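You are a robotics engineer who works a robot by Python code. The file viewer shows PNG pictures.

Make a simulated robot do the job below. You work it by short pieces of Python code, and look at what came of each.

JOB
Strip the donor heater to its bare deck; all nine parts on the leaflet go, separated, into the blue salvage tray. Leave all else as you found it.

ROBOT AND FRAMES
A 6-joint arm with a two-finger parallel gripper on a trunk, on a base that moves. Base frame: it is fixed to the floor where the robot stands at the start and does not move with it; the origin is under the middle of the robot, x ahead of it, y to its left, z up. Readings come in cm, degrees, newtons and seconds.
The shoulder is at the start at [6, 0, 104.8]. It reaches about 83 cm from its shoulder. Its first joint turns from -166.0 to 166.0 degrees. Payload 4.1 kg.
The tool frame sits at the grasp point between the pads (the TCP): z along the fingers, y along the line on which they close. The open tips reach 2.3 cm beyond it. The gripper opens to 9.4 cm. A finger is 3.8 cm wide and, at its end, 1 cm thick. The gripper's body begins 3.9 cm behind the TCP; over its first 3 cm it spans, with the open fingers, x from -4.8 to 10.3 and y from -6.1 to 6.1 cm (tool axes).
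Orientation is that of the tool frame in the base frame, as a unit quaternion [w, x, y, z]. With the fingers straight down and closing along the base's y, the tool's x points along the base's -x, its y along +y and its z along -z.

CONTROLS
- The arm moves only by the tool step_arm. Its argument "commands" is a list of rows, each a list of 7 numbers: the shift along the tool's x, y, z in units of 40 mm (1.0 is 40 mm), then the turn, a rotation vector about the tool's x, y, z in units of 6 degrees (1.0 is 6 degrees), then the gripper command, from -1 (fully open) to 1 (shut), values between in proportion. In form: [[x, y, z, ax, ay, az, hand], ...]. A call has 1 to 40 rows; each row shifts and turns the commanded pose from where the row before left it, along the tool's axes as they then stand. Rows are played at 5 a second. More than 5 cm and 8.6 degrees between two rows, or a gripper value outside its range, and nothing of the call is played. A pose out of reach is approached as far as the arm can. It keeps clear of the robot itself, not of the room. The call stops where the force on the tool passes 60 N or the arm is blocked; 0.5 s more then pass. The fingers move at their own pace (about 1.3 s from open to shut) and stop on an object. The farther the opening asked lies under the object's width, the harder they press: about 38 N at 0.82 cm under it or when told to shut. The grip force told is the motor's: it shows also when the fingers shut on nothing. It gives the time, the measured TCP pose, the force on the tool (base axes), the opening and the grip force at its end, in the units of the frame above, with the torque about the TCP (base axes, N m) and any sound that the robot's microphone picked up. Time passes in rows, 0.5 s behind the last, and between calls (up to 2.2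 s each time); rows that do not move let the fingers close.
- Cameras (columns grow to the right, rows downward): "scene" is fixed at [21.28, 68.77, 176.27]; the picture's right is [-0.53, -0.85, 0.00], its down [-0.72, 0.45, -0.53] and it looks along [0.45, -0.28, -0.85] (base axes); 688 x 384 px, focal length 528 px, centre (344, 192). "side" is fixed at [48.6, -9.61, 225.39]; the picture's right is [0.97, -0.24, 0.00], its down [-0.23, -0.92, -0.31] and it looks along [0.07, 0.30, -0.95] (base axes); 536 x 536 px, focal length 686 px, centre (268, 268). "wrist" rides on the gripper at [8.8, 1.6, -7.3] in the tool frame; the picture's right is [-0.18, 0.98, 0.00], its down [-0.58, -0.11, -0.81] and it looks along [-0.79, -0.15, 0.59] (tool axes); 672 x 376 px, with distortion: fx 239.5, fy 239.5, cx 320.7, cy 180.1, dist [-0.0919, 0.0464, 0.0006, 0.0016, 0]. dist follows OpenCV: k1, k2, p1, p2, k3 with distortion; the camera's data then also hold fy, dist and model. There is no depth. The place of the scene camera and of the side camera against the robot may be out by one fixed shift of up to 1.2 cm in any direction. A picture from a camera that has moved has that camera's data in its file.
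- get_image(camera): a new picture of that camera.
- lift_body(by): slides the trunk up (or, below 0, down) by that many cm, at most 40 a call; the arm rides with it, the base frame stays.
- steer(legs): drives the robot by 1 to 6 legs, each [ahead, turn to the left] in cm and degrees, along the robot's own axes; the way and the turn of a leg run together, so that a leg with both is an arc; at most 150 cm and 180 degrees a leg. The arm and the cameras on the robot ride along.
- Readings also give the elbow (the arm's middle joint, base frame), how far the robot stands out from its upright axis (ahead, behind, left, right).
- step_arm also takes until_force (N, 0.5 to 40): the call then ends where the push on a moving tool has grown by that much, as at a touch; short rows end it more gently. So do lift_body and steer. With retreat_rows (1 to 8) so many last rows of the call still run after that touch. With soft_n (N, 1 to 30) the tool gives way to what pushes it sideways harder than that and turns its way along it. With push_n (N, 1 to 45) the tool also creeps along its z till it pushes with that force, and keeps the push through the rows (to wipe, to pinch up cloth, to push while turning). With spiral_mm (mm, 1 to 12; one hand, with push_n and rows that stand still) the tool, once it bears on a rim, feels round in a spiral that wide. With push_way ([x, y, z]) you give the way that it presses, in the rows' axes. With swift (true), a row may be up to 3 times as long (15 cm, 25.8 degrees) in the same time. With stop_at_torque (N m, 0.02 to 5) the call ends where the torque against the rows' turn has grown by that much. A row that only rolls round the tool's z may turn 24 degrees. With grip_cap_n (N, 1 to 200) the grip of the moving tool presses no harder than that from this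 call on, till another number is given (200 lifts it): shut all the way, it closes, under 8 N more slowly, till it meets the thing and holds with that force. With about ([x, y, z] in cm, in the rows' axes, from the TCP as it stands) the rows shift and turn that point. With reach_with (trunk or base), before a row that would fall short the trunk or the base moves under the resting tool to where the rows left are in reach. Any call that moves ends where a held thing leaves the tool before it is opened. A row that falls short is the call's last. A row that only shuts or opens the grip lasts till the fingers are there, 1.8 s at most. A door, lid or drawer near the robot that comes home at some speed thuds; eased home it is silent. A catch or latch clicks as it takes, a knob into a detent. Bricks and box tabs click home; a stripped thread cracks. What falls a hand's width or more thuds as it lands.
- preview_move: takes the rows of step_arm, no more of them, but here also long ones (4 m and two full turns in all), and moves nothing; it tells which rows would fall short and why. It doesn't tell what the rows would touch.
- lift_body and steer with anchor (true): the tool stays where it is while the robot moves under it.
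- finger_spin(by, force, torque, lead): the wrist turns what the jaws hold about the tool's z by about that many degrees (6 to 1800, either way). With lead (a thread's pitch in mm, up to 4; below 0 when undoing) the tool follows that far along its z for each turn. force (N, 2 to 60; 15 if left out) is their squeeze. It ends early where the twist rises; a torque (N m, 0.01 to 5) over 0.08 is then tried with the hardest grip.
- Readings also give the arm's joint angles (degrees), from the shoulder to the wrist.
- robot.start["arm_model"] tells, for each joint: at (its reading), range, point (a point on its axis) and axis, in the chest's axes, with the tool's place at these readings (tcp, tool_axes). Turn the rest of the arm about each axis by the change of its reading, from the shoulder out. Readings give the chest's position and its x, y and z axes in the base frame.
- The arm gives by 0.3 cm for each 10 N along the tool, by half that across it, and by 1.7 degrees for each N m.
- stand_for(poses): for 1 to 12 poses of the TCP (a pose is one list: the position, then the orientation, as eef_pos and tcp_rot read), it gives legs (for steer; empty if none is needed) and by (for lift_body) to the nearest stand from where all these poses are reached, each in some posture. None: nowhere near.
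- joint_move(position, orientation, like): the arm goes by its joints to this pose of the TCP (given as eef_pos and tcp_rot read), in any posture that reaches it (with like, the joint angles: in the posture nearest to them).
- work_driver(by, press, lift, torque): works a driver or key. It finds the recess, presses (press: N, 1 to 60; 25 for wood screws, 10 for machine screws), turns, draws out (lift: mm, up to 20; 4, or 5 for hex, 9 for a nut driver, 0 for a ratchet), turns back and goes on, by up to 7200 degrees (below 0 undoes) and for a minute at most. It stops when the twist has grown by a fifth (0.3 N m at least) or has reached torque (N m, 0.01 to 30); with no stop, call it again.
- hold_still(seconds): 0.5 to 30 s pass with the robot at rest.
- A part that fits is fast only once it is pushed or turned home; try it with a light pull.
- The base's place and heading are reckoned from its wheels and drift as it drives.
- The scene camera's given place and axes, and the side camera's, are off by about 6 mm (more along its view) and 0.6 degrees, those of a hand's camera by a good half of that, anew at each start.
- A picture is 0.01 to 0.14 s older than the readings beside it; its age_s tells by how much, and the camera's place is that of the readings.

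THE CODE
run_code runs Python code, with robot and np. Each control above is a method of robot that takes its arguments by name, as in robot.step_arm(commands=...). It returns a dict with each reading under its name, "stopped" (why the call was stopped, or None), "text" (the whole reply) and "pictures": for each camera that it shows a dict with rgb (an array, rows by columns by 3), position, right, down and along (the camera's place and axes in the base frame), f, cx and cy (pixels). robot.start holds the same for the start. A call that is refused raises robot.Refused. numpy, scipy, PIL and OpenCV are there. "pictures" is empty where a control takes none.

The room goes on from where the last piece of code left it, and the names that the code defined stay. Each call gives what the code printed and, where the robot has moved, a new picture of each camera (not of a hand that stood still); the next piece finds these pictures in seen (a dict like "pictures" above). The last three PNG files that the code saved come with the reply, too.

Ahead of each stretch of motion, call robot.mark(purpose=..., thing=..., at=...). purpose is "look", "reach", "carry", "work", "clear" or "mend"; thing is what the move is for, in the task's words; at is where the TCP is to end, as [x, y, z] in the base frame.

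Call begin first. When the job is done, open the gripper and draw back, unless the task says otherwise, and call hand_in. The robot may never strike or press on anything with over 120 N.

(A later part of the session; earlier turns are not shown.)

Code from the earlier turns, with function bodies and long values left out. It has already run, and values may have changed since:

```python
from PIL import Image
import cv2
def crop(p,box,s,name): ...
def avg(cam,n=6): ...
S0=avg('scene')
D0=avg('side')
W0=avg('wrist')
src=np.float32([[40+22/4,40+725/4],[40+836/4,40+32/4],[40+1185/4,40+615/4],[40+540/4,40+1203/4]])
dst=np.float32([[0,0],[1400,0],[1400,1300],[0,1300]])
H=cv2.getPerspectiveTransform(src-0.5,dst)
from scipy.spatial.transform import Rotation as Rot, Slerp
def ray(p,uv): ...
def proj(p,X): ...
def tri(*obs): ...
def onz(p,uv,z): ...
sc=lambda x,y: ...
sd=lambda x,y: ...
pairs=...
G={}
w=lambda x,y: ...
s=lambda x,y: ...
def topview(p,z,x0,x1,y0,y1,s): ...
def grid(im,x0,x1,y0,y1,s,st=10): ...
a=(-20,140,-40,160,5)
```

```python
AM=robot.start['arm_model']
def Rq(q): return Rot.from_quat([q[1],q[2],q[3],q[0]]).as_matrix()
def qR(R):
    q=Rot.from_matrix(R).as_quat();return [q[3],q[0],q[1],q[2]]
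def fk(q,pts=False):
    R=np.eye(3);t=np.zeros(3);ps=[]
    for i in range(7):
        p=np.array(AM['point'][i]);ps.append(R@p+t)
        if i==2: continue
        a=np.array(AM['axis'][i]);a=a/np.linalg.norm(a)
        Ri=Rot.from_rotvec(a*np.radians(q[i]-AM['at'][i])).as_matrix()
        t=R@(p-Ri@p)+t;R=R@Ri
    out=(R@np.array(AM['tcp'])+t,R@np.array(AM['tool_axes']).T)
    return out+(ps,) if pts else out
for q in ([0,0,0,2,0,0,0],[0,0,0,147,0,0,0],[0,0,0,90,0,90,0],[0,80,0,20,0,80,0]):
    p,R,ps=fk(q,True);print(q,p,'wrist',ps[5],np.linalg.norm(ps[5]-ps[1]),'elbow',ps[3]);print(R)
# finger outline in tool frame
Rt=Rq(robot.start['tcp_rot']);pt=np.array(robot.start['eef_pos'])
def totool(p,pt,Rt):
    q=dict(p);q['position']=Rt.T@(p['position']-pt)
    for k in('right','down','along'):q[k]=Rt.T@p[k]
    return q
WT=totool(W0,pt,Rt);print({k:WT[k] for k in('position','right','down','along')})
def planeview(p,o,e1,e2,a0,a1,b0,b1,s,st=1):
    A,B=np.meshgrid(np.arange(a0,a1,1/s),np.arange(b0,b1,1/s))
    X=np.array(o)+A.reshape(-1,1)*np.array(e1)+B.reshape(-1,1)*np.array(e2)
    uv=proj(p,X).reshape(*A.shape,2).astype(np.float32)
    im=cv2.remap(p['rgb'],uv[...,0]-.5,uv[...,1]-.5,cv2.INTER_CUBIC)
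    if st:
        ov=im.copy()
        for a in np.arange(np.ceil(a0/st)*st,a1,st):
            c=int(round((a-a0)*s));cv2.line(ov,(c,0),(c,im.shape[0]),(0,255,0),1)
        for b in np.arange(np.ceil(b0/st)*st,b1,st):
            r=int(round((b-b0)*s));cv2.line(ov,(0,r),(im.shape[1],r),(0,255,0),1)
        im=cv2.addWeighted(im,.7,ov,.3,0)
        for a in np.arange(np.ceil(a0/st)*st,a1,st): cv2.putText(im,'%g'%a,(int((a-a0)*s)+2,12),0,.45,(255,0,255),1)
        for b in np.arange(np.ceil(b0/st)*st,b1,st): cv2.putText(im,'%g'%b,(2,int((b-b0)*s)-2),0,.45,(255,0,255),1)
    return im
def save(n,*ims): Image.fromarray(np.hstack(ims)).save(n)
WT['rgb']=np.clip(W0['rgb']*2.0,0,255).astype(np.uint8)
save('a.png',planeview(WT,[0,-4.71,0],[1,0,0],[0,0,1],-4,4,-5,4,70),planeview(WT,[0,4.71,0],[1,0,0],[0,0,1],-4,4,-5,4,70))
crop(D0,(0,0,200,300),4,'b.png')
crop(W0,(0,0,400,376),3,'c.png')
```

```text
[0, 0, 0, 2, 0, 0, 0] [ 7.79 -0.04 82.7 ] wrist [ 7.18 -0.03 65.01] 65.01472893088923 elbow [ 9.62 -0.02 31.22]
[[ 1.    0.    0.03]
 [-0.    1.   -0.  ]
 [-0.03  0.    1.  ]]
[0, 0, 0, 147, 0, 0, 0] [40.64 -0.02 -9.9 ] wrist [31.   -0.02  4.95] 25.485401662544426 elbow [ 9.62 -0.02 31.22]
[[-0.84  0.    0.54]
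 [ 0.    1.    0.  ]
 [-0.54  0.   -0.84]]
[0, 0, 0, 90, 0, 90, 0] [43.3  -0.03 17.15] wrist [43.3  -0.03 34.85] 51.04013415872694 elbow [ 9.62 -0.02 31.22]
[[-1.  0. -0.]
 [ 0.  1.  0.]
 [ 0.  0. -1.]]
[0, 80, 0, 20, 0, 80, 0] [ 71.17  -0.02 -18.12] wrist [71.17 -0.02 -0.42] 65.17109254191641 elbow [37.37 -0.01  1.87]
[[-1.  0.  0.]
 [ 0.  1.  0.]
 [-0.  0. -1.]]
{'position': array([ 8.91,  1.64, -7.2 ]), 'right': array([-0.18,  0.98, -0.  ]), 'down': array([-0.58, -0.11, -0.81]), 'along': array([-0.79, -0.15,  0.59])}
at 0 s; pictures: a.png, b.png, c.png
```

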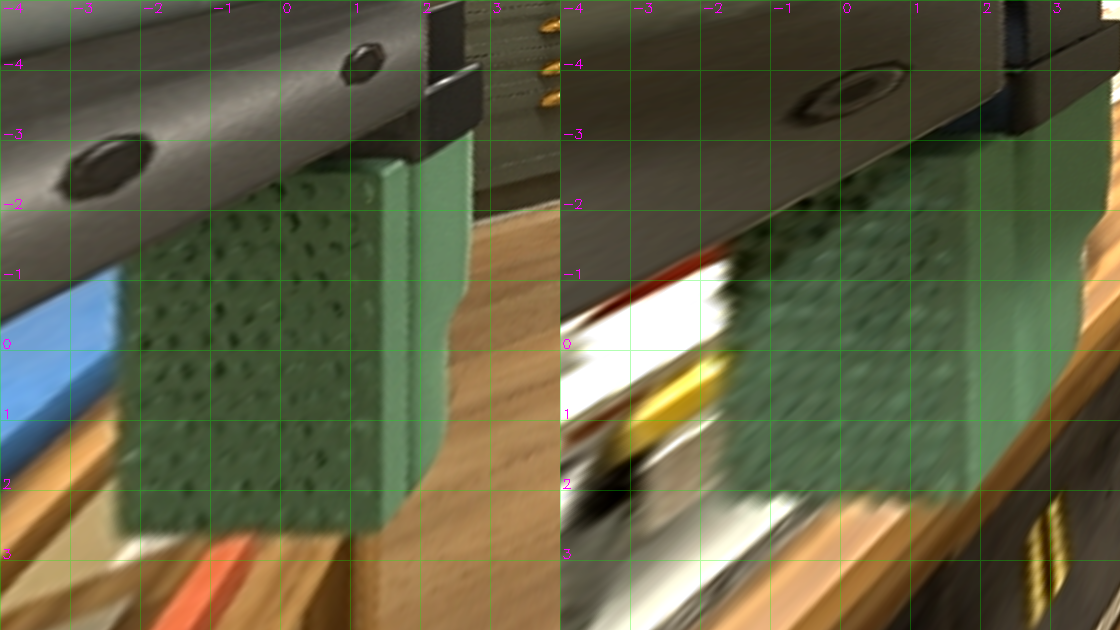

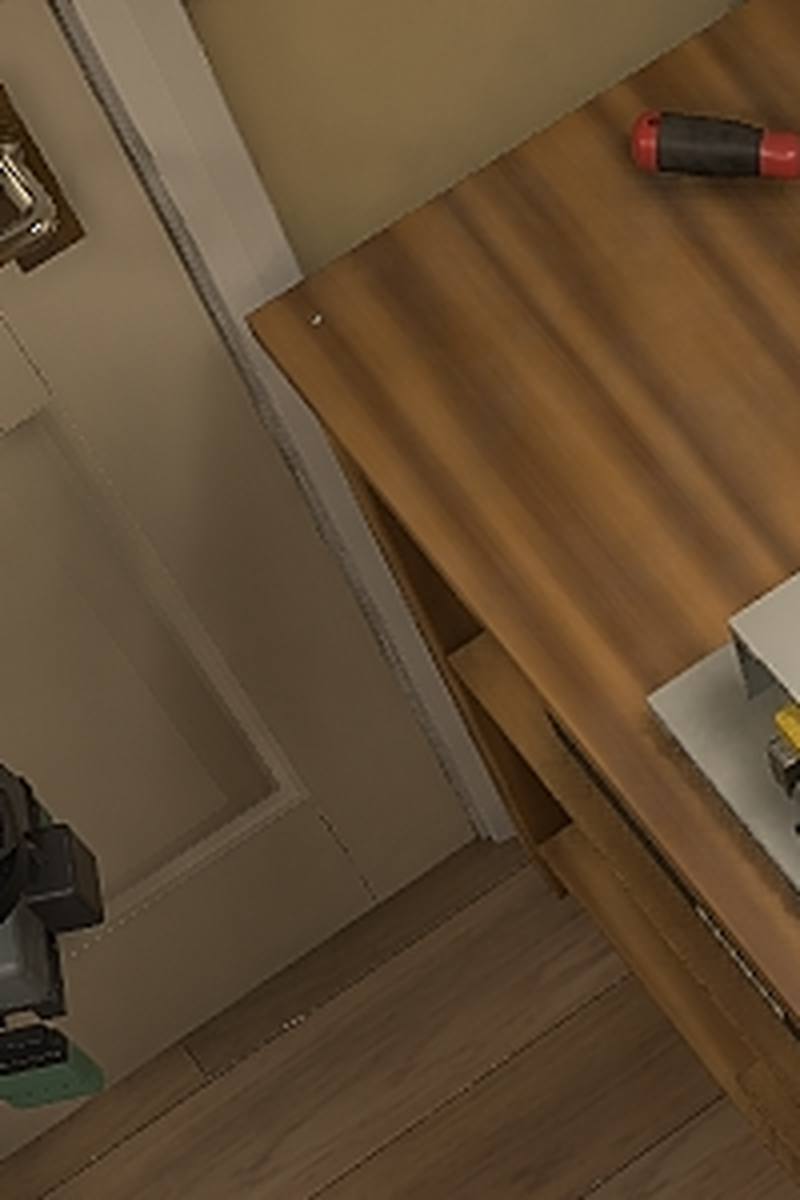

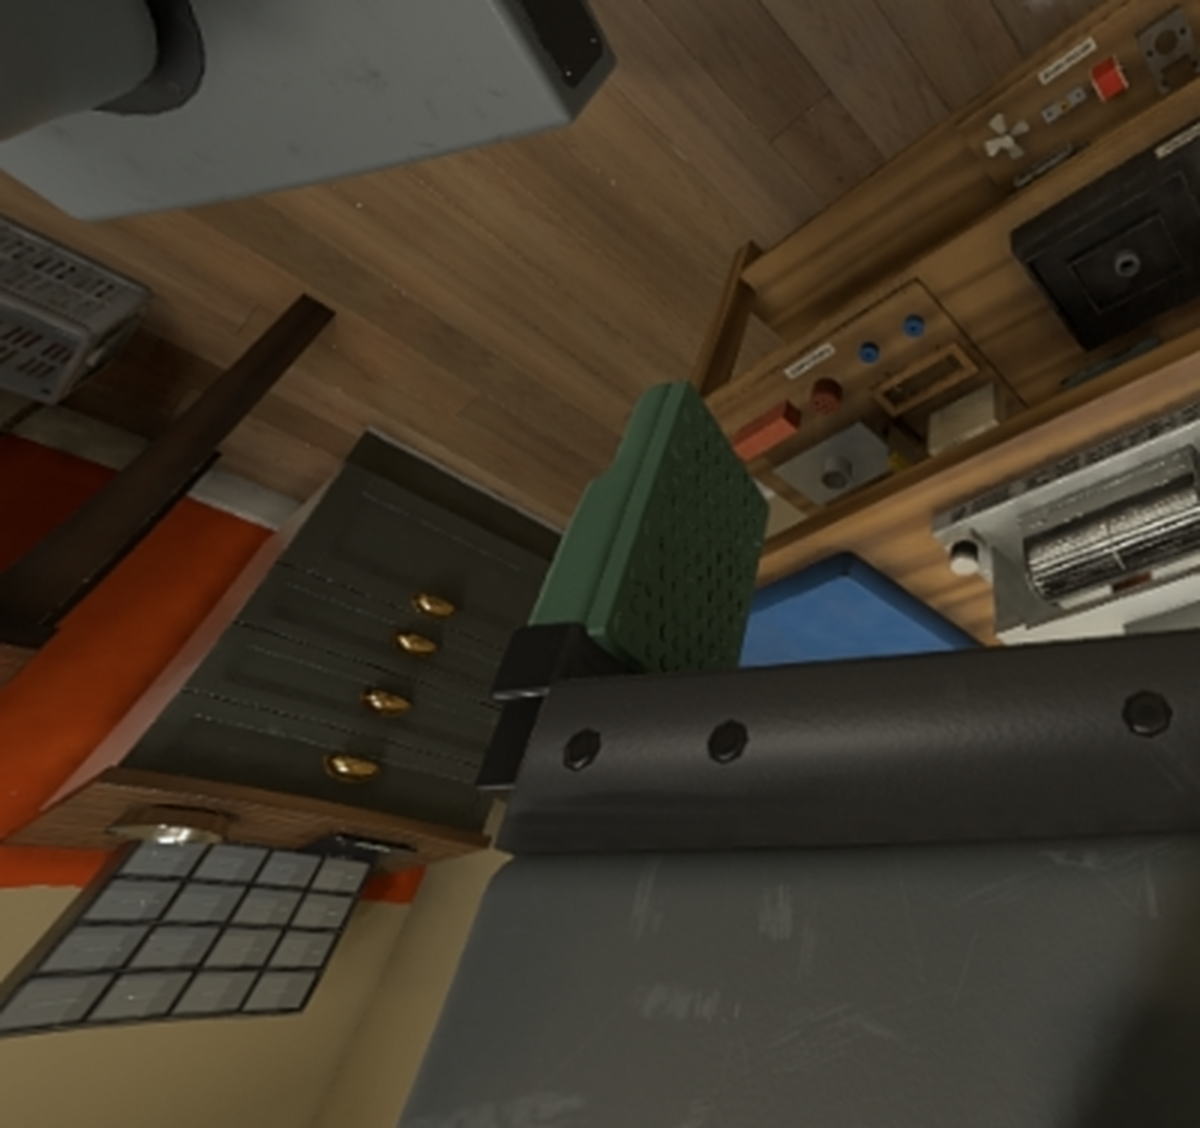

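```python
TH=np.radians(24.2);U=np.array([np.cos(TH),np.sin(TH),0]);V=np.array([-np.sin(TH),np.cos(TH),0]);Z=np.array([0,0,1.])
def B(u,v,z): return u*U+v*V+z*Z
def uvz(p): p=np.array(p,float);return np.array([p@U,p@V,p[2]])
for k in G: print(k,uvz(G[k]))
print('legL',uvz(onz(D0,(141,224),0)),'door',uvz(onz(D0,(120,209.5),0)),uvz(onz(D0,(30,272),0)),'frame',uvz(onz(D0,(126,211),0)))
print('legR',uvz(onz(D0,(347,494),0)),uvz(onz(W0,(748/3,243/3),0)))
print('top FL',uvz(onz(D0,(61.5,79),86.3)),'top FR',uvz(onz(D0,(398,501),86.3)), uvz(tri((D0,(398,501)),(S0,(543,72)))[0]))
print('label shelf',[uvz(x) for x in tri((D0,(220,309)),(W0,(1065/3,60/3)))[:1]],[uvz(x) for x in tri((D0,(314,405)),(W0,(809/3,361/3)))[:1]])
print('dark table leg',onz(W0,(320/3,303/3),0),onz(S0,(653,141),0))
r=robot.get_image(camera='side');print([k for k in r],r['text'])
from scipy.optimize import least_squares
IDX=[0,1,3,4,5,6]
def ik(p,R,chest,head,q0):
    Rc=Rot.from_euler('z',head,degrees=True).as_matrix()
    pl=Rc.T@(np.array(p)-chest);Rl=Rc.T@R
    def f(x):
        q=np.zeros(7);q[IDX]=x;a,b=fk(q)
        return np.r_[a-pl,20*Rot.from_matrix(Rl.T@b).as_rotvec()]
    s=least_squares(f,np.array(q0,float)[IDX]);q=np.zeros(7);q[IDX]=s.x
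    return q,np.linalg.norm(s.fun)
def Rzx(z,x):
    z=np.array(z,float);z/=np.linalg.norm(z);x=np.array(x,float);x=x-z*(x@z);x/=np.linalg.norm(x);return np.c_[x,np.cross(z,x),z]
def dirb(a): return np.cos(np.radians(a))*U+np.sin(np.radians(a))*V
def Rdown(a): return Rzx(-Z,dirb(a))
print(ik(B(88,65.5,88),Rdown(-45),B(27.5,41,104.8),114.2,[70,70,0,30,0,80,-110]))
for ang in (0,15):
  q=np.array([37,50,0,60,0,70,-127.])
  for t in np.linspace(0,1,7):
    a=np.radians(88*t);d=dirb(ang)
    R=Rzx(-Z*np.cos(a)+d*np.sin(a),d*np.cos(a)+Z*np.sin(a))
    q,e=ik(B(62-9*t,50,94-6*t),R,B(27.5,-3,104.8),114.2,q);print(ang,round(t,2),q,round(e,2))
```

```text
screwL [73.73 33.34 97.86]
screwR [73.69  8.06 98.02]
plate_backL [80.2  34.66 97.59]
plate_frontL [67.24 34.6  97.57]
plate_backR [80.1   6.73 97.8 ]
plate_frontR [67.21  6.79 97.85]
deck_frontL [62.8  37.86 88.8 ]
deck_frontR [62.8   3.54 89.26]
knob [64.86  5.52 92.25]
tabL [ 71.84  25.1  100.02]
tabR [ 71.91  16.25 100.2 ]
tabLbot [71.81 25.1  97.69]
tabRbot [71.83 16.2  97.77]
sleeveL [76.99 25.69 96.96]
sleeveR [76.91 15.69 97.15]
tray_fl [62.49 -6.38 88.45]
tray_bl [103.32  -6.73  90.11]
tray_fr [ 62.31 -44.22  90.39]
leaf_tr [ 99.32   6.21 112.67]
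leaf_bl [86.   48.55 86.77]
legL [60.68 70.04  0.  ] door [57.96 79.21  0.  ] [20.36 78.98  0.  ] frame [59.32 77.41  0.  ]
legR [ 59.63 -44.09   0.  ] [ 61.2  -40.54   0.  ]
top FL [59.08 73.82 86.3 ] top FR [ 59.15 -45.2   86.3 ] [ 58.85 -45.11  87.02]
label shelf [array([63.02, 25.03, 12.82])] [array([ 63.49, -18.74,  47.18])]
dark table leg [  66.68 -106.25   -0.  ] [  67.56 -112.28    0.  ]
['stopped', 'text', 'taken', 'pictures'] taken
(array([  72.98,   67.64,    0.  ,   41.51,   -0.  ,   70.84, -117.99]), np.float64(7.296158174103301e-14))
0 0.0 [  36.26   49.59    0.     64.76   -0.01   65.65 -126.26] 0.0
0 0.17 [  31.23   44.22    0.     77.31  -15.99   51.84 -112.04] 0.0
0 0.33 [ 25.89  42.1    0.    86.35 -38.73  44.79 -89.46] 0.0
0 0.5 [ 20.62  43.07   0.    92.25 -62.98  46.88 -64.35] 0.0
0 0.67 [ 15.88  46.88   0.    95.09 -80.58  56.39 -45.36] 0.0
0 0.83 [ 12.05  53.01   0.    94.93 -91.06  69.57 -33.64] 0.0
0 1.0 [  9.42  60.74   0.    92.   -97.49  83.93 -27.01] 0.0
15 0.0 [  36.26   49.59    0.     64.76   -0.01   65.65 -141.26] 0.0
15 0.17 [  32.     42.59    0.     80.23  -13.63   47.15 -128.59] 0.0
15 0.33 [  27.3    39.17    0.     91.68  -39.24   34.95 -102.43] 0.0
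15 0.5 [ 22.45  39.18   0.    99.68 -74.31  34.95 -65.73] 0.0
15 0.67 [ 17.86  42.5    0.   104.21 -98.1   46.45 -39.5 ] 0.0
15 0.83 [  13.98   48.64    0.    105.21 -109.11   62.49  -25.76] 0.0
15 1.0 [  11.21   56.72    0.    102.82 -114.11   79.23  -18.62] 0.0
at 0 s; pictures: none, as the robot has not moved
```

```python
st=robot.start
def cur(): return np.array(st['eef_pos'],float),Rq(st['tcp_rot'])
def show(r,full=False):
    global st
    st=r
    if full: print(r['text']);print('uvz',uvz(r['eef_pos']));return
    known=('time_s','eef_pos','tcp_rot','force','wrist_torque','gripper_width','finger_force','joint angles','elbow','trunk travel','robot x','stands out','chest')
    ex=[l for l in r['text'].split('\n') if not l.startswith(tuple(k for k in known)) or 'mean' in l]
    print('t',r['time_s'],'uvz',uvz(r['eef_pos']),'F',r['force'],'T',r['wrist_torque'],'w',r['gripper_width'],'g',r['finger_force'],'q',r['joint angles'],'stop',r['stopped'],ex)
def gw(wd): return float(np.clip(1-2*wd/9.42,-1,1))
def torows(poses,gs,p0=None,R0=None):
    if p0 is None: p0,R0=cur()
    rows=[]
    for (p,R),g in zip(poses,gs):
        rows.append([*(R0.T@(p-p0)/4),*(np.degrees(Rot.from_matrix(R0.T@R).as_rotvec())/6),g]);p0,R0=p,R
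    return [[float(x) for x in r] for r in rows]
def path(wps,g,v=4.0,w=7.5,blend=2.0,start=None):
    # wps: (pos,R[,speed]); corners are rounded and ends eased
    p0,R0=start or cur()
    ps=[p0]+[np.array(x[0],float) for x in wps];Rs=[R0]+[x[1] for x in wps];T=[0]
    for i,x in enumerate(wps):
        vv=x[2] if len(x)>2 else v
        T.append(T[-1]+max(np.linalg.norm(ps[i+1]-ps[i])/vv,np.degrees(Rot.from_matrix(Rs[i].T@Rs[i+1]).magnitude())/w,1e-3))
    T=np.array(T);ps=np.array(ps);sl=Slerp(T,Rot.from_matrix(Rs))
    n=int(np.ceil(T[-1]+blend));poses=[]
    for t in np.linspace(0,T[-1]+blend,n+1)[1:]:
        ts=np.clip(t-np.linspace(0,blend,15),0,T[-1])
        poses.append((np.array([np.interp(ts,T,ps[:,k]).mean() for k in range(3)]),sl(ts).mean().as_matrix()))
    gs=[g(p) if callable(g) else g for p,R in poses]
    return torows(poses,gs,p0,R0)
def run(rows,**kw):
    for i in range(0,len(rows),40):
        r=robot.step_arm(commands=rows[i:i+40],**kw);show(r)
        if r['stopped']: break
    return r
def mark(pu,th,at): robot.mark(purpose=pu,thing=th,at=[round(float(x),1) for x in at])
wps=[]
for t in np.linspace(0,1,16)[1:]:
    a=np.radians(76.5-149.5*t);y=np.radians(180+45*t);rr=41.2+5*t
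    wps.append((np.array([6+rr*np.cos(a),rr*np.sin(a),117.6-2*t]),Rzx(-Z,[np.cos(y),np.sin(y),0])))
rows=path(wps,-1,v=4.8)
pv=robot.preview_move(commands=rows);print(len(rows),pv)
```

```text
26 {'stopped': None, 'text': 'every row is in reach', 'every row is in reach': '', 'pictures': {}}
at 0 s; pictures: scene, wrist, side
```

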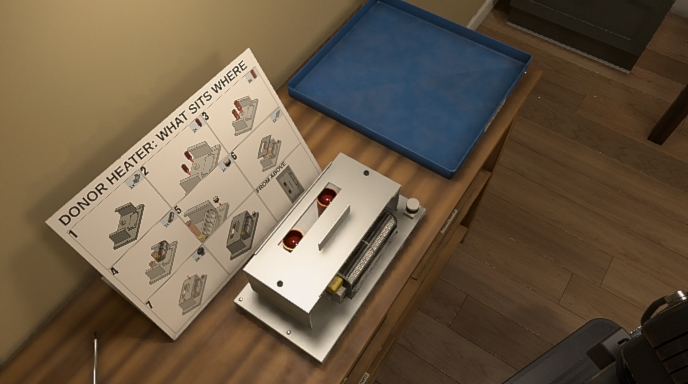

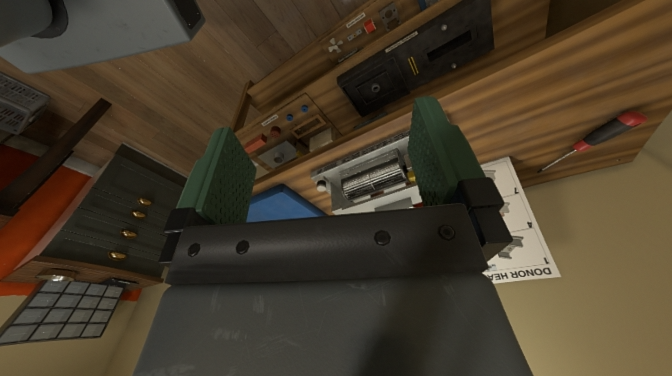

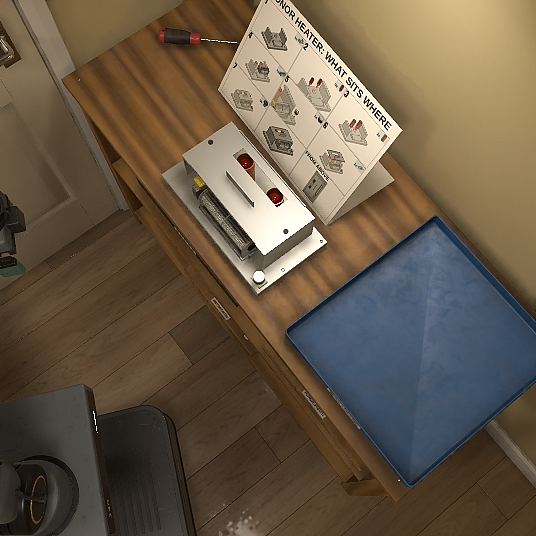

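```python
mark('reach','screwdriver',B(88,65.5,88))
run(rows)
if not st['stopped']:
    show(robot.steer(legs=[[10.45,65],[45.0,49]]),True)
    print(uvz([*st['robot x, y, heading'][:2],0]))
```

```text
t 5.7 uvz [ -0.12 -48.36 115.55] F [0.2, 0.2, 0.5] T [0.01, 0.0, 0.0] w 9.42 g 0.0 q [73.0, 16.6, 0.0, 80.0, 0.1, 83.3, -118.2] stop None ["joints allow a turn about the tool's z of: [290.0, -50.0]"]
time_s: 11.8
eef_pos: [39.79, 85.87, 115.68]
tcp_rot: [-0.001, 0.985, -0.17, 0.0]
force: [-0.4, -0.1, -0.5]
wrist_torque: [0.0, -0.02, 0.01]
gripper_width: 9.42
finger_force: 0.0
joint angles: [73.0, 16.6, 0.0, 80.0, 0.0, 83.3, -118.1]
elbow: [14.84, 62.85, 133.74]
trunk travel left (down, up): [-47.8, 11.2]
robot x, y, heading: [8.61, 49.02, 115.1]
stands out: [26.3, 26.1, 29.8, 51.6]
chest position: [8.18, 49.23, 104.76]
chest axes: [[-0.4272, 0.9042, 0.0], [-0.9042, -0.4272, 0.0], [0.0, 0.0, 1.0]]
uvz [ 71.49  62.01 115.68]
[27.95 41.18  0.  ]
at 12 s; pictures: scene, wrist, side
```

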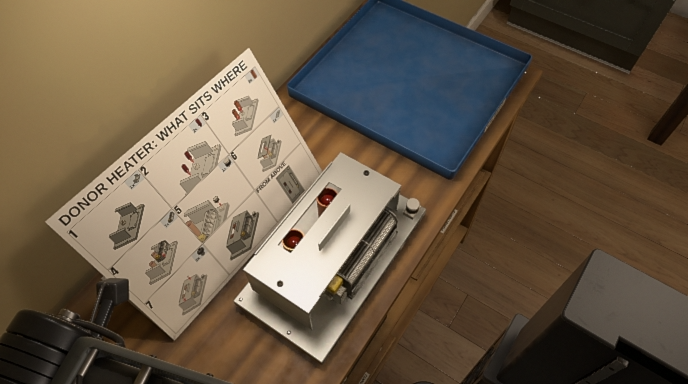

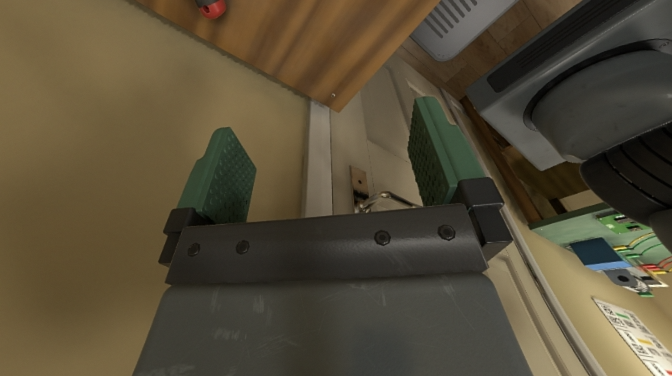

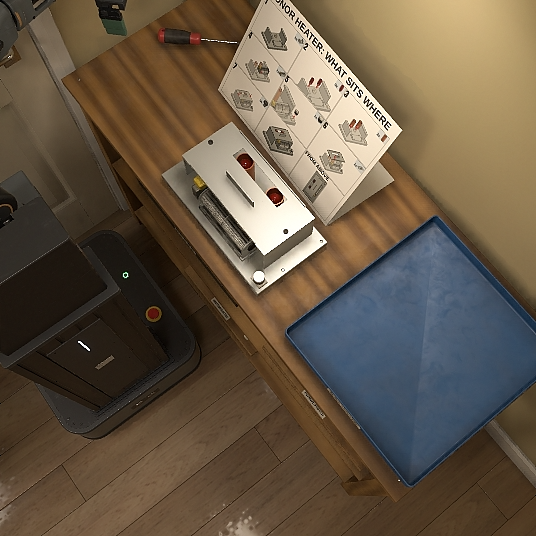

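```python
LOG={}
def snap(name,n=4):
    d={c:avg(c,n) for c in('wrist','scene','side')};d['p'],d['R']=cur();d['w']=st['gripper_width'];LOG[name]=d;return d
A1=snap('A1')
def fingers(d):
    out=[]
    for s in(-1,1):
        y=s*d['w']/2
        out.append(np.array([[1.9,y,-2.7],[1.9,y,2.3],[-1.9,y,2.3],[-1.9,y,-2.7]])@d['R'].T+d['p'])
        out.append(np.array([[1.9,y,2.3],[1.9,y+s,2.3],[-1.9,y+s,2.3],[-1.9,y,2.3]])@d['R'].T+d['p'])
    return out
def overlay(p,lines,box,s,name=None,gain=1):
    im=Image.fromarray(np.clip(p['rgb']*float(gain),0,255).astype(np.uint8)).crop(box);im=np.array(im.resize((im.width*s,im.height*s),Image.LANCZOS))
    for L in lines:
        uv=(np.atleast_2d(proj(p,L))-box[:2])*s
        if len(uv)==1: cv2.drawMarker(im,tuple(int(x) for x in uv[0].round()),(255,0,255),cv2.MARKER_CROSS,14,1)
        else: cv2.polylines(im,[uv.round().astype(np.int32)],False,(255,0,255),1)
    if name: Image.fromarray(im).save(name)
    return im
overlay(A1['side'],fingers(A1),(70,0,160,60),10,'a.png',1.5)
overlay(A1['wrist'],fingers(A1)+[np.array([B(59.08,50,86.3),B(59.08,62,86.3),B(59.08,73.8,86.3),B(75,73.8,86.3),B(88,73.8,86.3)])],(140,0,500,240),4,'b.png',1.3)
```

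```text
at 12 s; pictures: a.png, b.png
```

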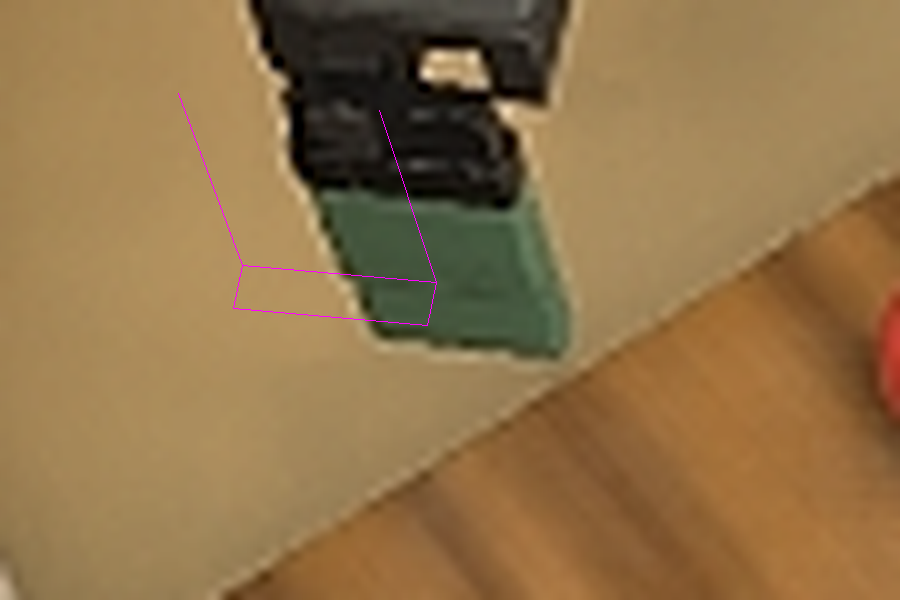

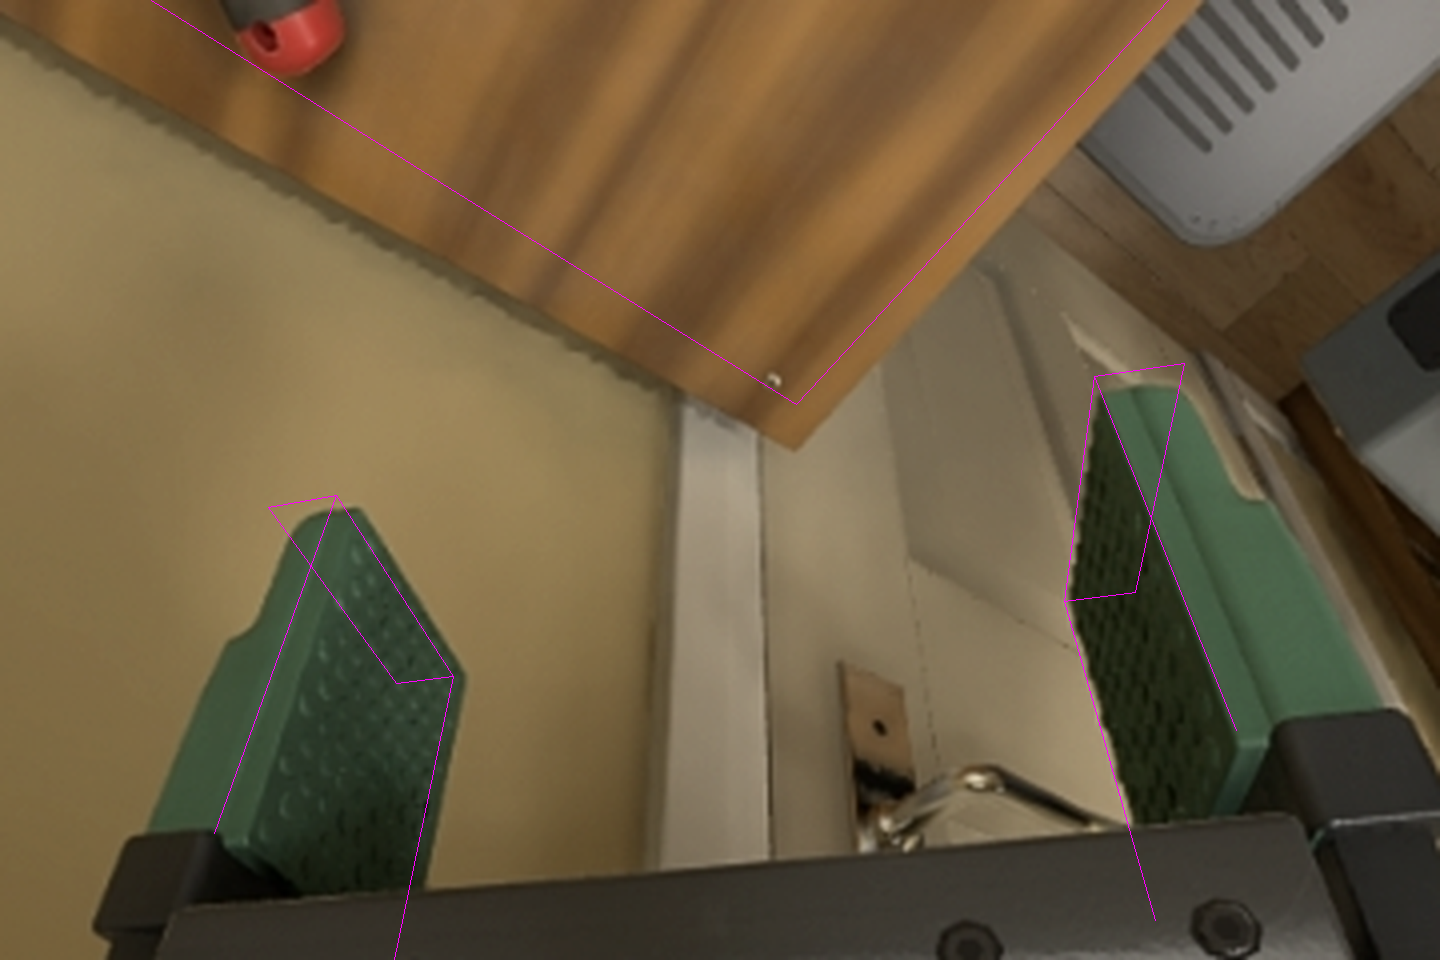

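```python
w=lambda x,y:(140+x/4,y/4)
for z in(85.5,86.3):
    print(z,'corner',uvz(onz(A1['wrist'],w(795,450),z)),'front edge',uvz(onz(A1['wrist'],w(1202,0),z)),'left edge',uvz(onz(A1['wrist'],w(0,20),z)),'butt',uvz(onz(A1['wrist'],w(297,70),z+1.7)))
print('side butt',uvz(onz(D0,(158,35),88)),'neck',uvz(onz(D0,(200.8,39.2),87.6)),'shaft end',uvz([65.75,90.84,87.1]))
f=fingers(A1);print(uvz(f[3][1]),uvz(onz(A1['side'],(70+56.3,36.2),f[3][1][2])))
```

```text
85.5 corner [57.09 76.29 85.5 ] front edge [57.83 53.84 85.5 ] left edge [90.44 77.81 85.5 ] butt [81.56 72.61 87.2 ]
86.3 corner [57.51 75.82 86.3 ] front edge [58.23 53.86 86.3 ] left edge [90.14 77.31 86.3 ] butt [81.45 72.2  88.  ]
side butt [83.42 68.67 88.  ] neck [90.87 61.73 87.6 ] shaft end [97.21 55.9  87.1 ]
[ 68.92  56.58 113.37] [ 70.5   54.24 113.37]
at 12 s; pictures: none, as the robot has not moved
```

```python
mark('reach','screwdriver',B(85.7,68.4,88.5))
rows=path([(B(85.7,68.4,95.5),Rdown(-41))],gw(6.5),v=3.5)
print(robot.preview_move(commands=rows)['text'])
run(rows);A2=snap('A2')
overlay(A2['wrist'],fingers(A2),(140,0,500,240),4,'a.png',1.3)
overlay(A2['side'],fingers(A2),(130,0,250,70),10,'b.png',1.5);
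```

```text
every row is in reach
t 14.2 uvz [85.67 68.16 95.55] F [0.5, -0.5, 0.6] T [-0.01, -0.05, -0.02] w 6.53 g 0.2 q [71.4, 57.4, 0.0, 47.8, -0.3, 74.7, -119.4] stop None ["joints allow a turn about the tool's z of: [290.0, -50.0]"]
at 14 s; pictures: scene, wrist, side, a.png, b.png
```

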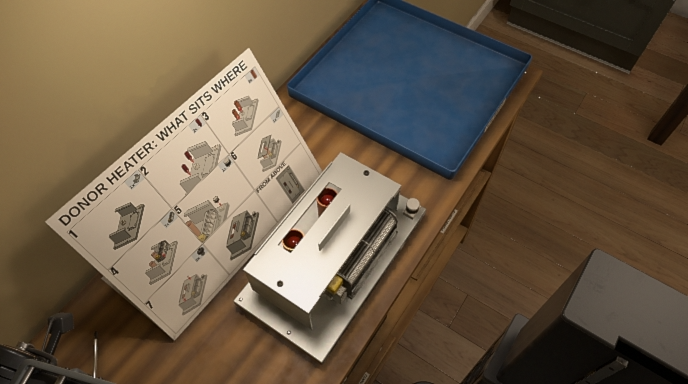

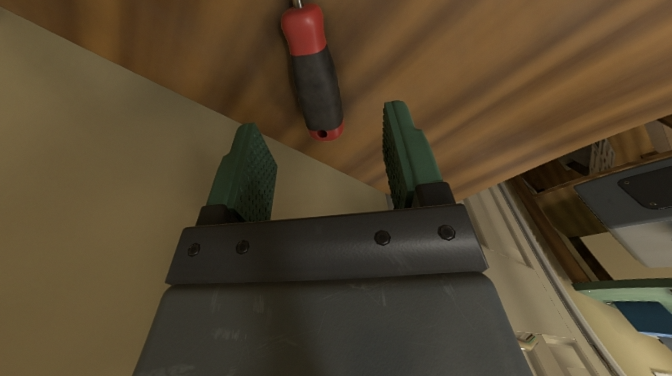

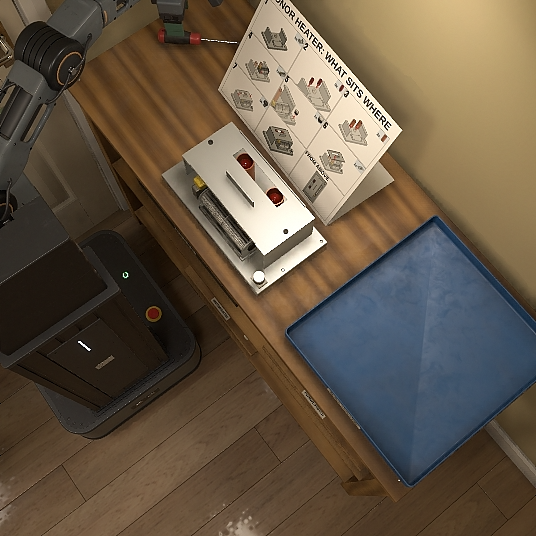

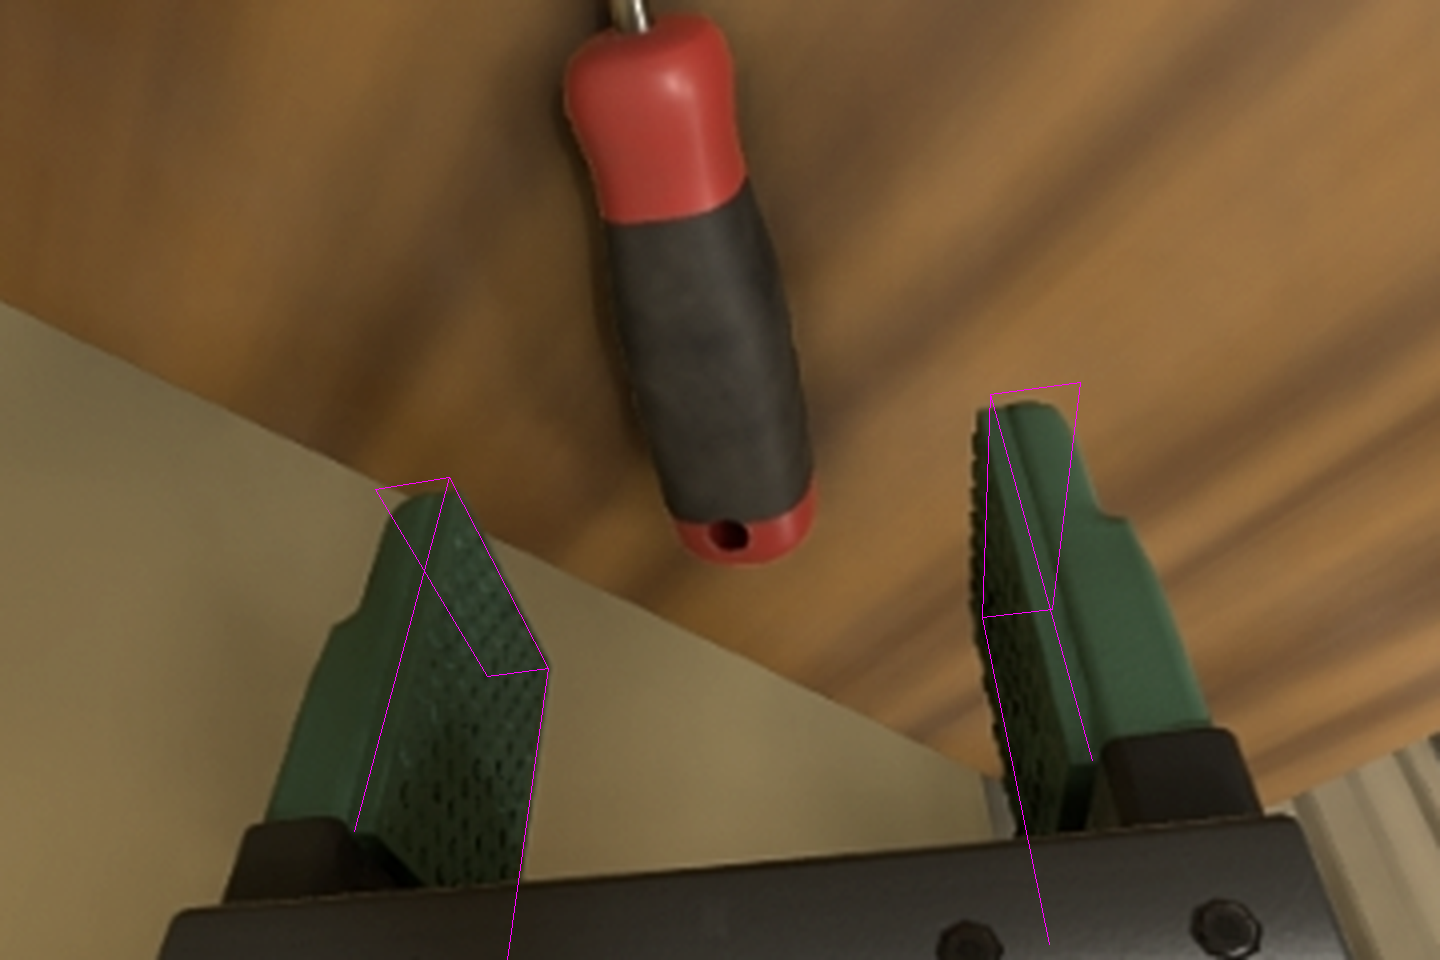

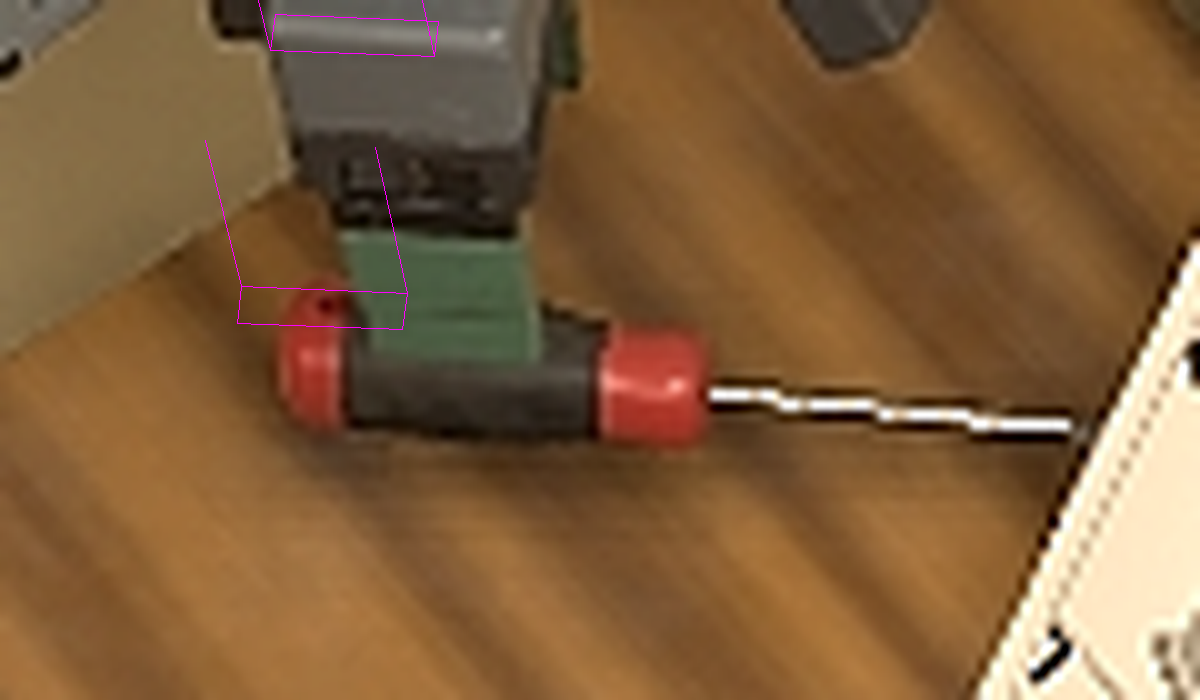

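```python
X,e=tri((A1['wrist'],w(263,37)),(A2['wrist'],w(729,535)));print('hole',uvz(X),e)
for z in(85,85.5,86,86.5):
    a=[uvz(onz(A1['wrist'],w(*k),z)) for k in((795,450),(0,24))];b=[uvz(onz(A2['wrist'],k,z)) for k in(w(0,301),w(980,772),(0,6))]
    print(z,a,b)
for z in(87,87.5):
    print(z,[uvz(onz(A2['wrist'],w(*k),z)) for k in((633,28),(604,221),(746,178),(675,518),(815,480),(750,562),(620,345),(793,325))])
save('a.png',planeview(A2['wrist'],B(85.67,68.16,87.3),dirb(-41),-dirb(49),-9,9,-4,4,60))
```

```text
hole [82.68 72.04 87.61] [0.04 0.04]
85 [array([56.83, 76.57, 85.  ]), array([90.61, 78.25, 85.  ])] [array([96.65, 77.91, 85.  ]), array([68.01, 76.83, 85.  ]), array([103.3 ,  78.14,  85.  ])]
85.5 [array([57.09, 76.29, 85.5 ]), array([90.43, 77.94, 85.5 ])] [array([96.5 , 77.44, 85.5 ]), array([68.68, 76.39, 85.5 ]), array([102.96,  77.66,  85.5 ])]
86 [array([57.35, 76.  , 86.  ]), array([90.25, 77.63, 86.  ])] [array([96.35, 76.97, 86.  ]), array([69.34, 75.95, 86.  ]), array([102.62,  77.19,  86.  ])]
86.5 [array([57.61, 75.71, 86.5 ]), array([90.06, 77.32, 86.5 ])] [array([96.2 , 76.49, 86.5 ]), array([70.  , 75.51, 86.5 ]), array([102.27,  76.71,  86.5 ])]
87 [array([89.44, 65.74, 87.  ]), array([88.24, 68.32, 87.  ]), array([86.86, 66.36, 87.  ]), array([83.54, 72.76, 87.  ]), array([81.9 , 70.14, 87.  ]), array([81.45, 72.76, 87.  ]), array([86.77, 70.05, 87.  ]), array([84.58, 67.81, 87.  ])]
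87.5 [array([89.5, 65.6, 87.5]), array([88.34, 68.1 , 87.5 ]), array([87. , 66.2, 87.5]), array([83.79, 72.4 , 87.5 ]), array([82.2 , 69.86, 87.5 ]), array([81.77, 72.4 , 87.5 ]), array([86.91, 69.77, 87.5 ]), array([84.79, 67.6 , 87.5 ])]
at 14 s; pictures: a.png
```

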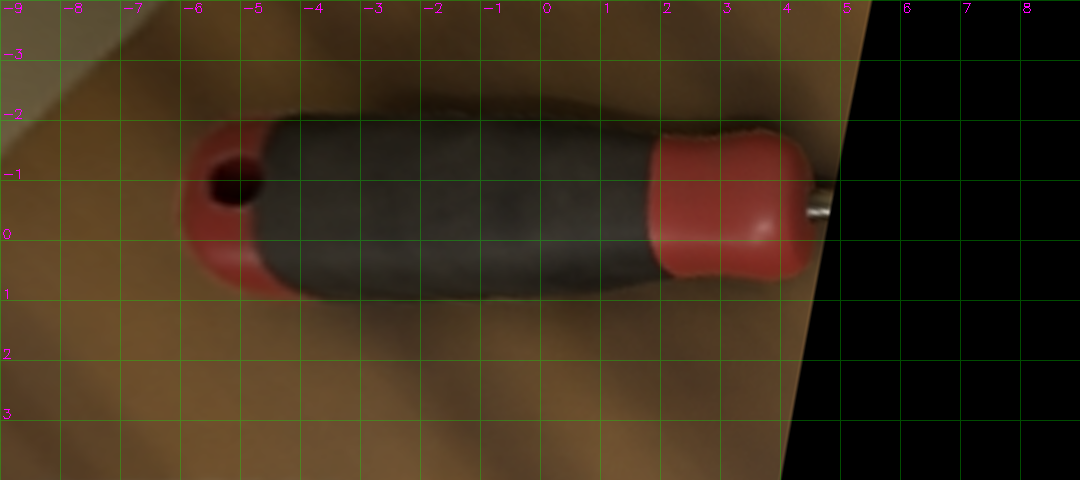

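```python
gp=B(85.67,68.16,0)-0.9*dirb(-41)+0.68*dirb(49)
mark('reach','screwdriver',gp+87.5*Z)
rows=path([(gp+92*Z,Rdown(-41),2),(gp+88.6*Z,Rdown(-41),1.5),(gp+86.2*Z,Rdown(-41),.13)],gw(6.5))
r=robot.step_arm(commands=rows,until_force=3);show(r,True)
```

```text
time_s: 20.0
eef_pos: [49.54, 98.35, 87.25]
tcp_rot: [0.0, 0.989, -0.145, -0.002]
force: [-0.6, 0.7, 0.3]
wrist_torque: [-0.03, 0.01, -0.02]
gripper_width: 6.53
finger_force: 0.1
joint angles: [70.5, 64.2, 0.0, 49.3, 0.2, 66.6, -118.5]
elbow: [26.71, 75.7, 115.23]
joints allow a turn about the tool's z of: [290.0, -50.0]
trunk travel left (down, up): [-47.8, 11.2]
robot x, y, heading: [8.61, 49.02, 115.1]
stands out: [32.1, 26.1, 29.8, 66.3]
chest position: [8.18, 49.23, 104.76]
chest axes: [[-0.4272, 0.9041, 0.0], [-0.9041, -0.4272, 0.0], [0.0, 0.0, 1.0]]
stopped in row 18: the force on the tool changed by as much as was asked; the commanded pose now lies on the row's line, as far along as the tool got
uvz [85.5  69.4  87.25]
at 20 s; pictures: scene, wrist, side
```

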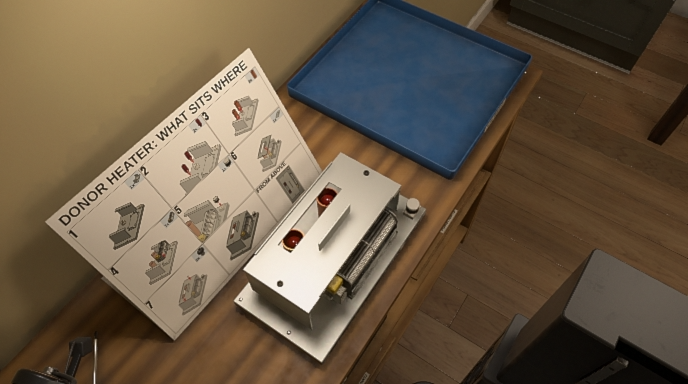

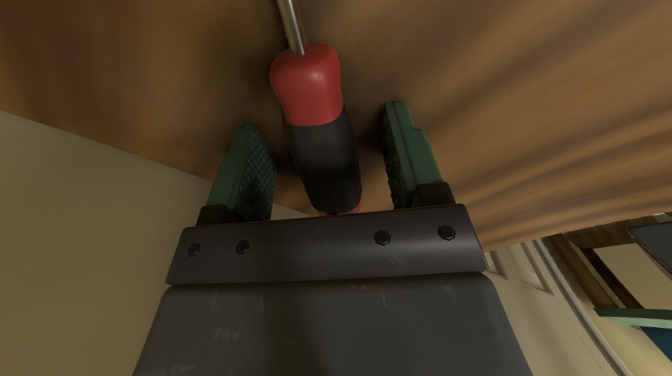

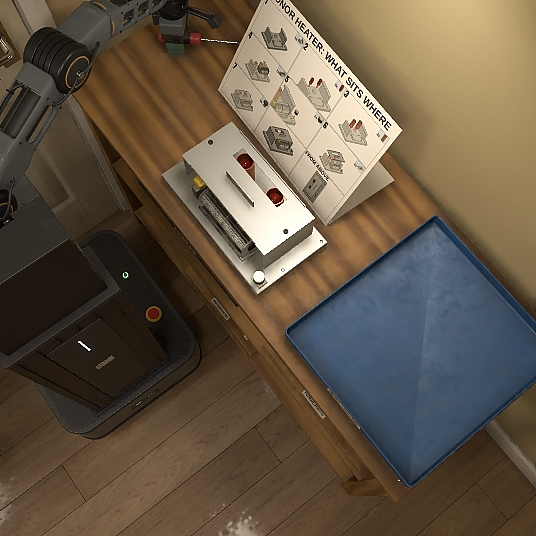

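```python
A3=snap('A3');ZT=84.92
HOME_DRV=(cur()[0].copy(),cur()[1].copy())
run([[0,0,-0.06,0,0,0,gw(6.5)],[0,0,0,0,0,0,1],[0,0,0,0,0,0,1]])
A4=snap('A4')
mark('carry','screwdriver',B(61,50,87.6))
p,R=cur()
rows=path([(p+5*Z,R,2),(B(70,60,94),Rdown(-20)),(B(62,52,93),Rdown(-12))],1,v=3.5)
pv=robot.preview_move(commands=rows)['text'];print(pv)
if 2.4<st['gripper_width']<3.6 and 'every row' in pv: run(rows)
```

```text
t 21.3 uvz [85.61 69.34 87.53] F [0.0, 0.4, 1.0] T [-0.02, -0.01, 0.0] w 3.29 g 38.4 q [70.5, 64.0, 0.0, 49.2, 0.2, 66.9, -118.5] stop None ['mean force: [-0.21, 0.34, -0.15]', "joints allow a turn about the tool's z of: [290.0, -50.0]"]
every row is in reach
t 24.4 uvz [61.82 51.89 92.97] F [0.2, -0.3, -1.1] T [0.0, 0.03, 0.05] w 3.29 g 37.8 q [83.8, 12.8, 0.0, 128.0, 0.2, 39.0, -160.9] stop None ["joints allow a turn about the tool's z of: [330.0, -10.0]"]
at 24 s; pictures: scene, wrist, side
```

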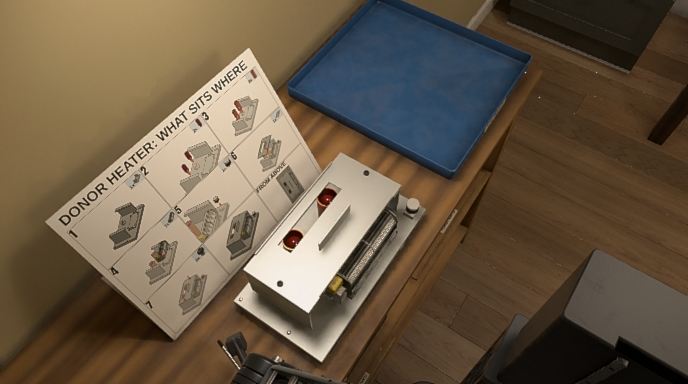

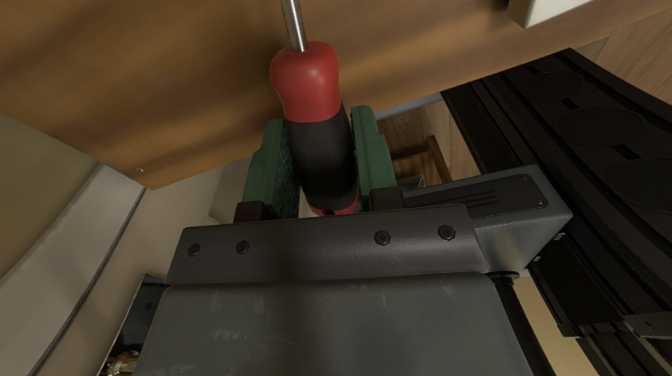

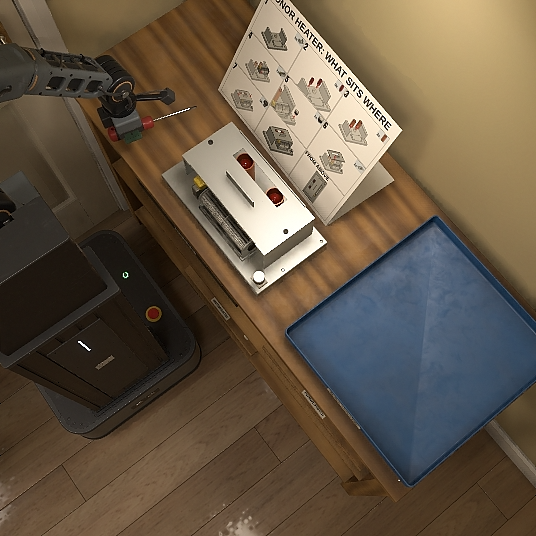

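```python
A5=snap('A5')
show(robot.steer(legs=[[-47,0]],anchor=True),True)
print(uvz([*st['robot x, y, heading'][:2],0]))
B1=snap('B1')
crop(B1['wrist'],(0,0,672,240),2.5,'a.png')
```

```text
time_s: 34.2
eef_pos: [35.6, 72.28, 92.96]
tcp_rot: [-0.002, 0.995, 0.103, 0.001]
force: [0.6, 0.6, -0.8]
wrist_torque: [0.0, 0.05, 0.01]
gripper_width: 3.29
finger_force: 38.2
joint angles: [34.1, 57.7, 0.0, 51.8, -0.1, 70.3, -110.9]
elbow: [30.19, 39.36, 118.25]
trunk travel left (down, up): [-47.8, 11.2]
robot x, y, heading: [28.12, 6.06, 115.1]
stands out: [62.0, 26.1, 29.8, 45.5]
chest position: [28.39, 6.2, 104.74]
chest axes: [[-0.4214, 0.9069, 0.0001], [-0.9069, -0.4214, 0.0], [0.0001, 0.0, 1.0]]
uvz [62.1  51.33 92.96]
[28.13 -6.    0.  ]
at 34 s; pictures: scene, wrist, side, a.png
```

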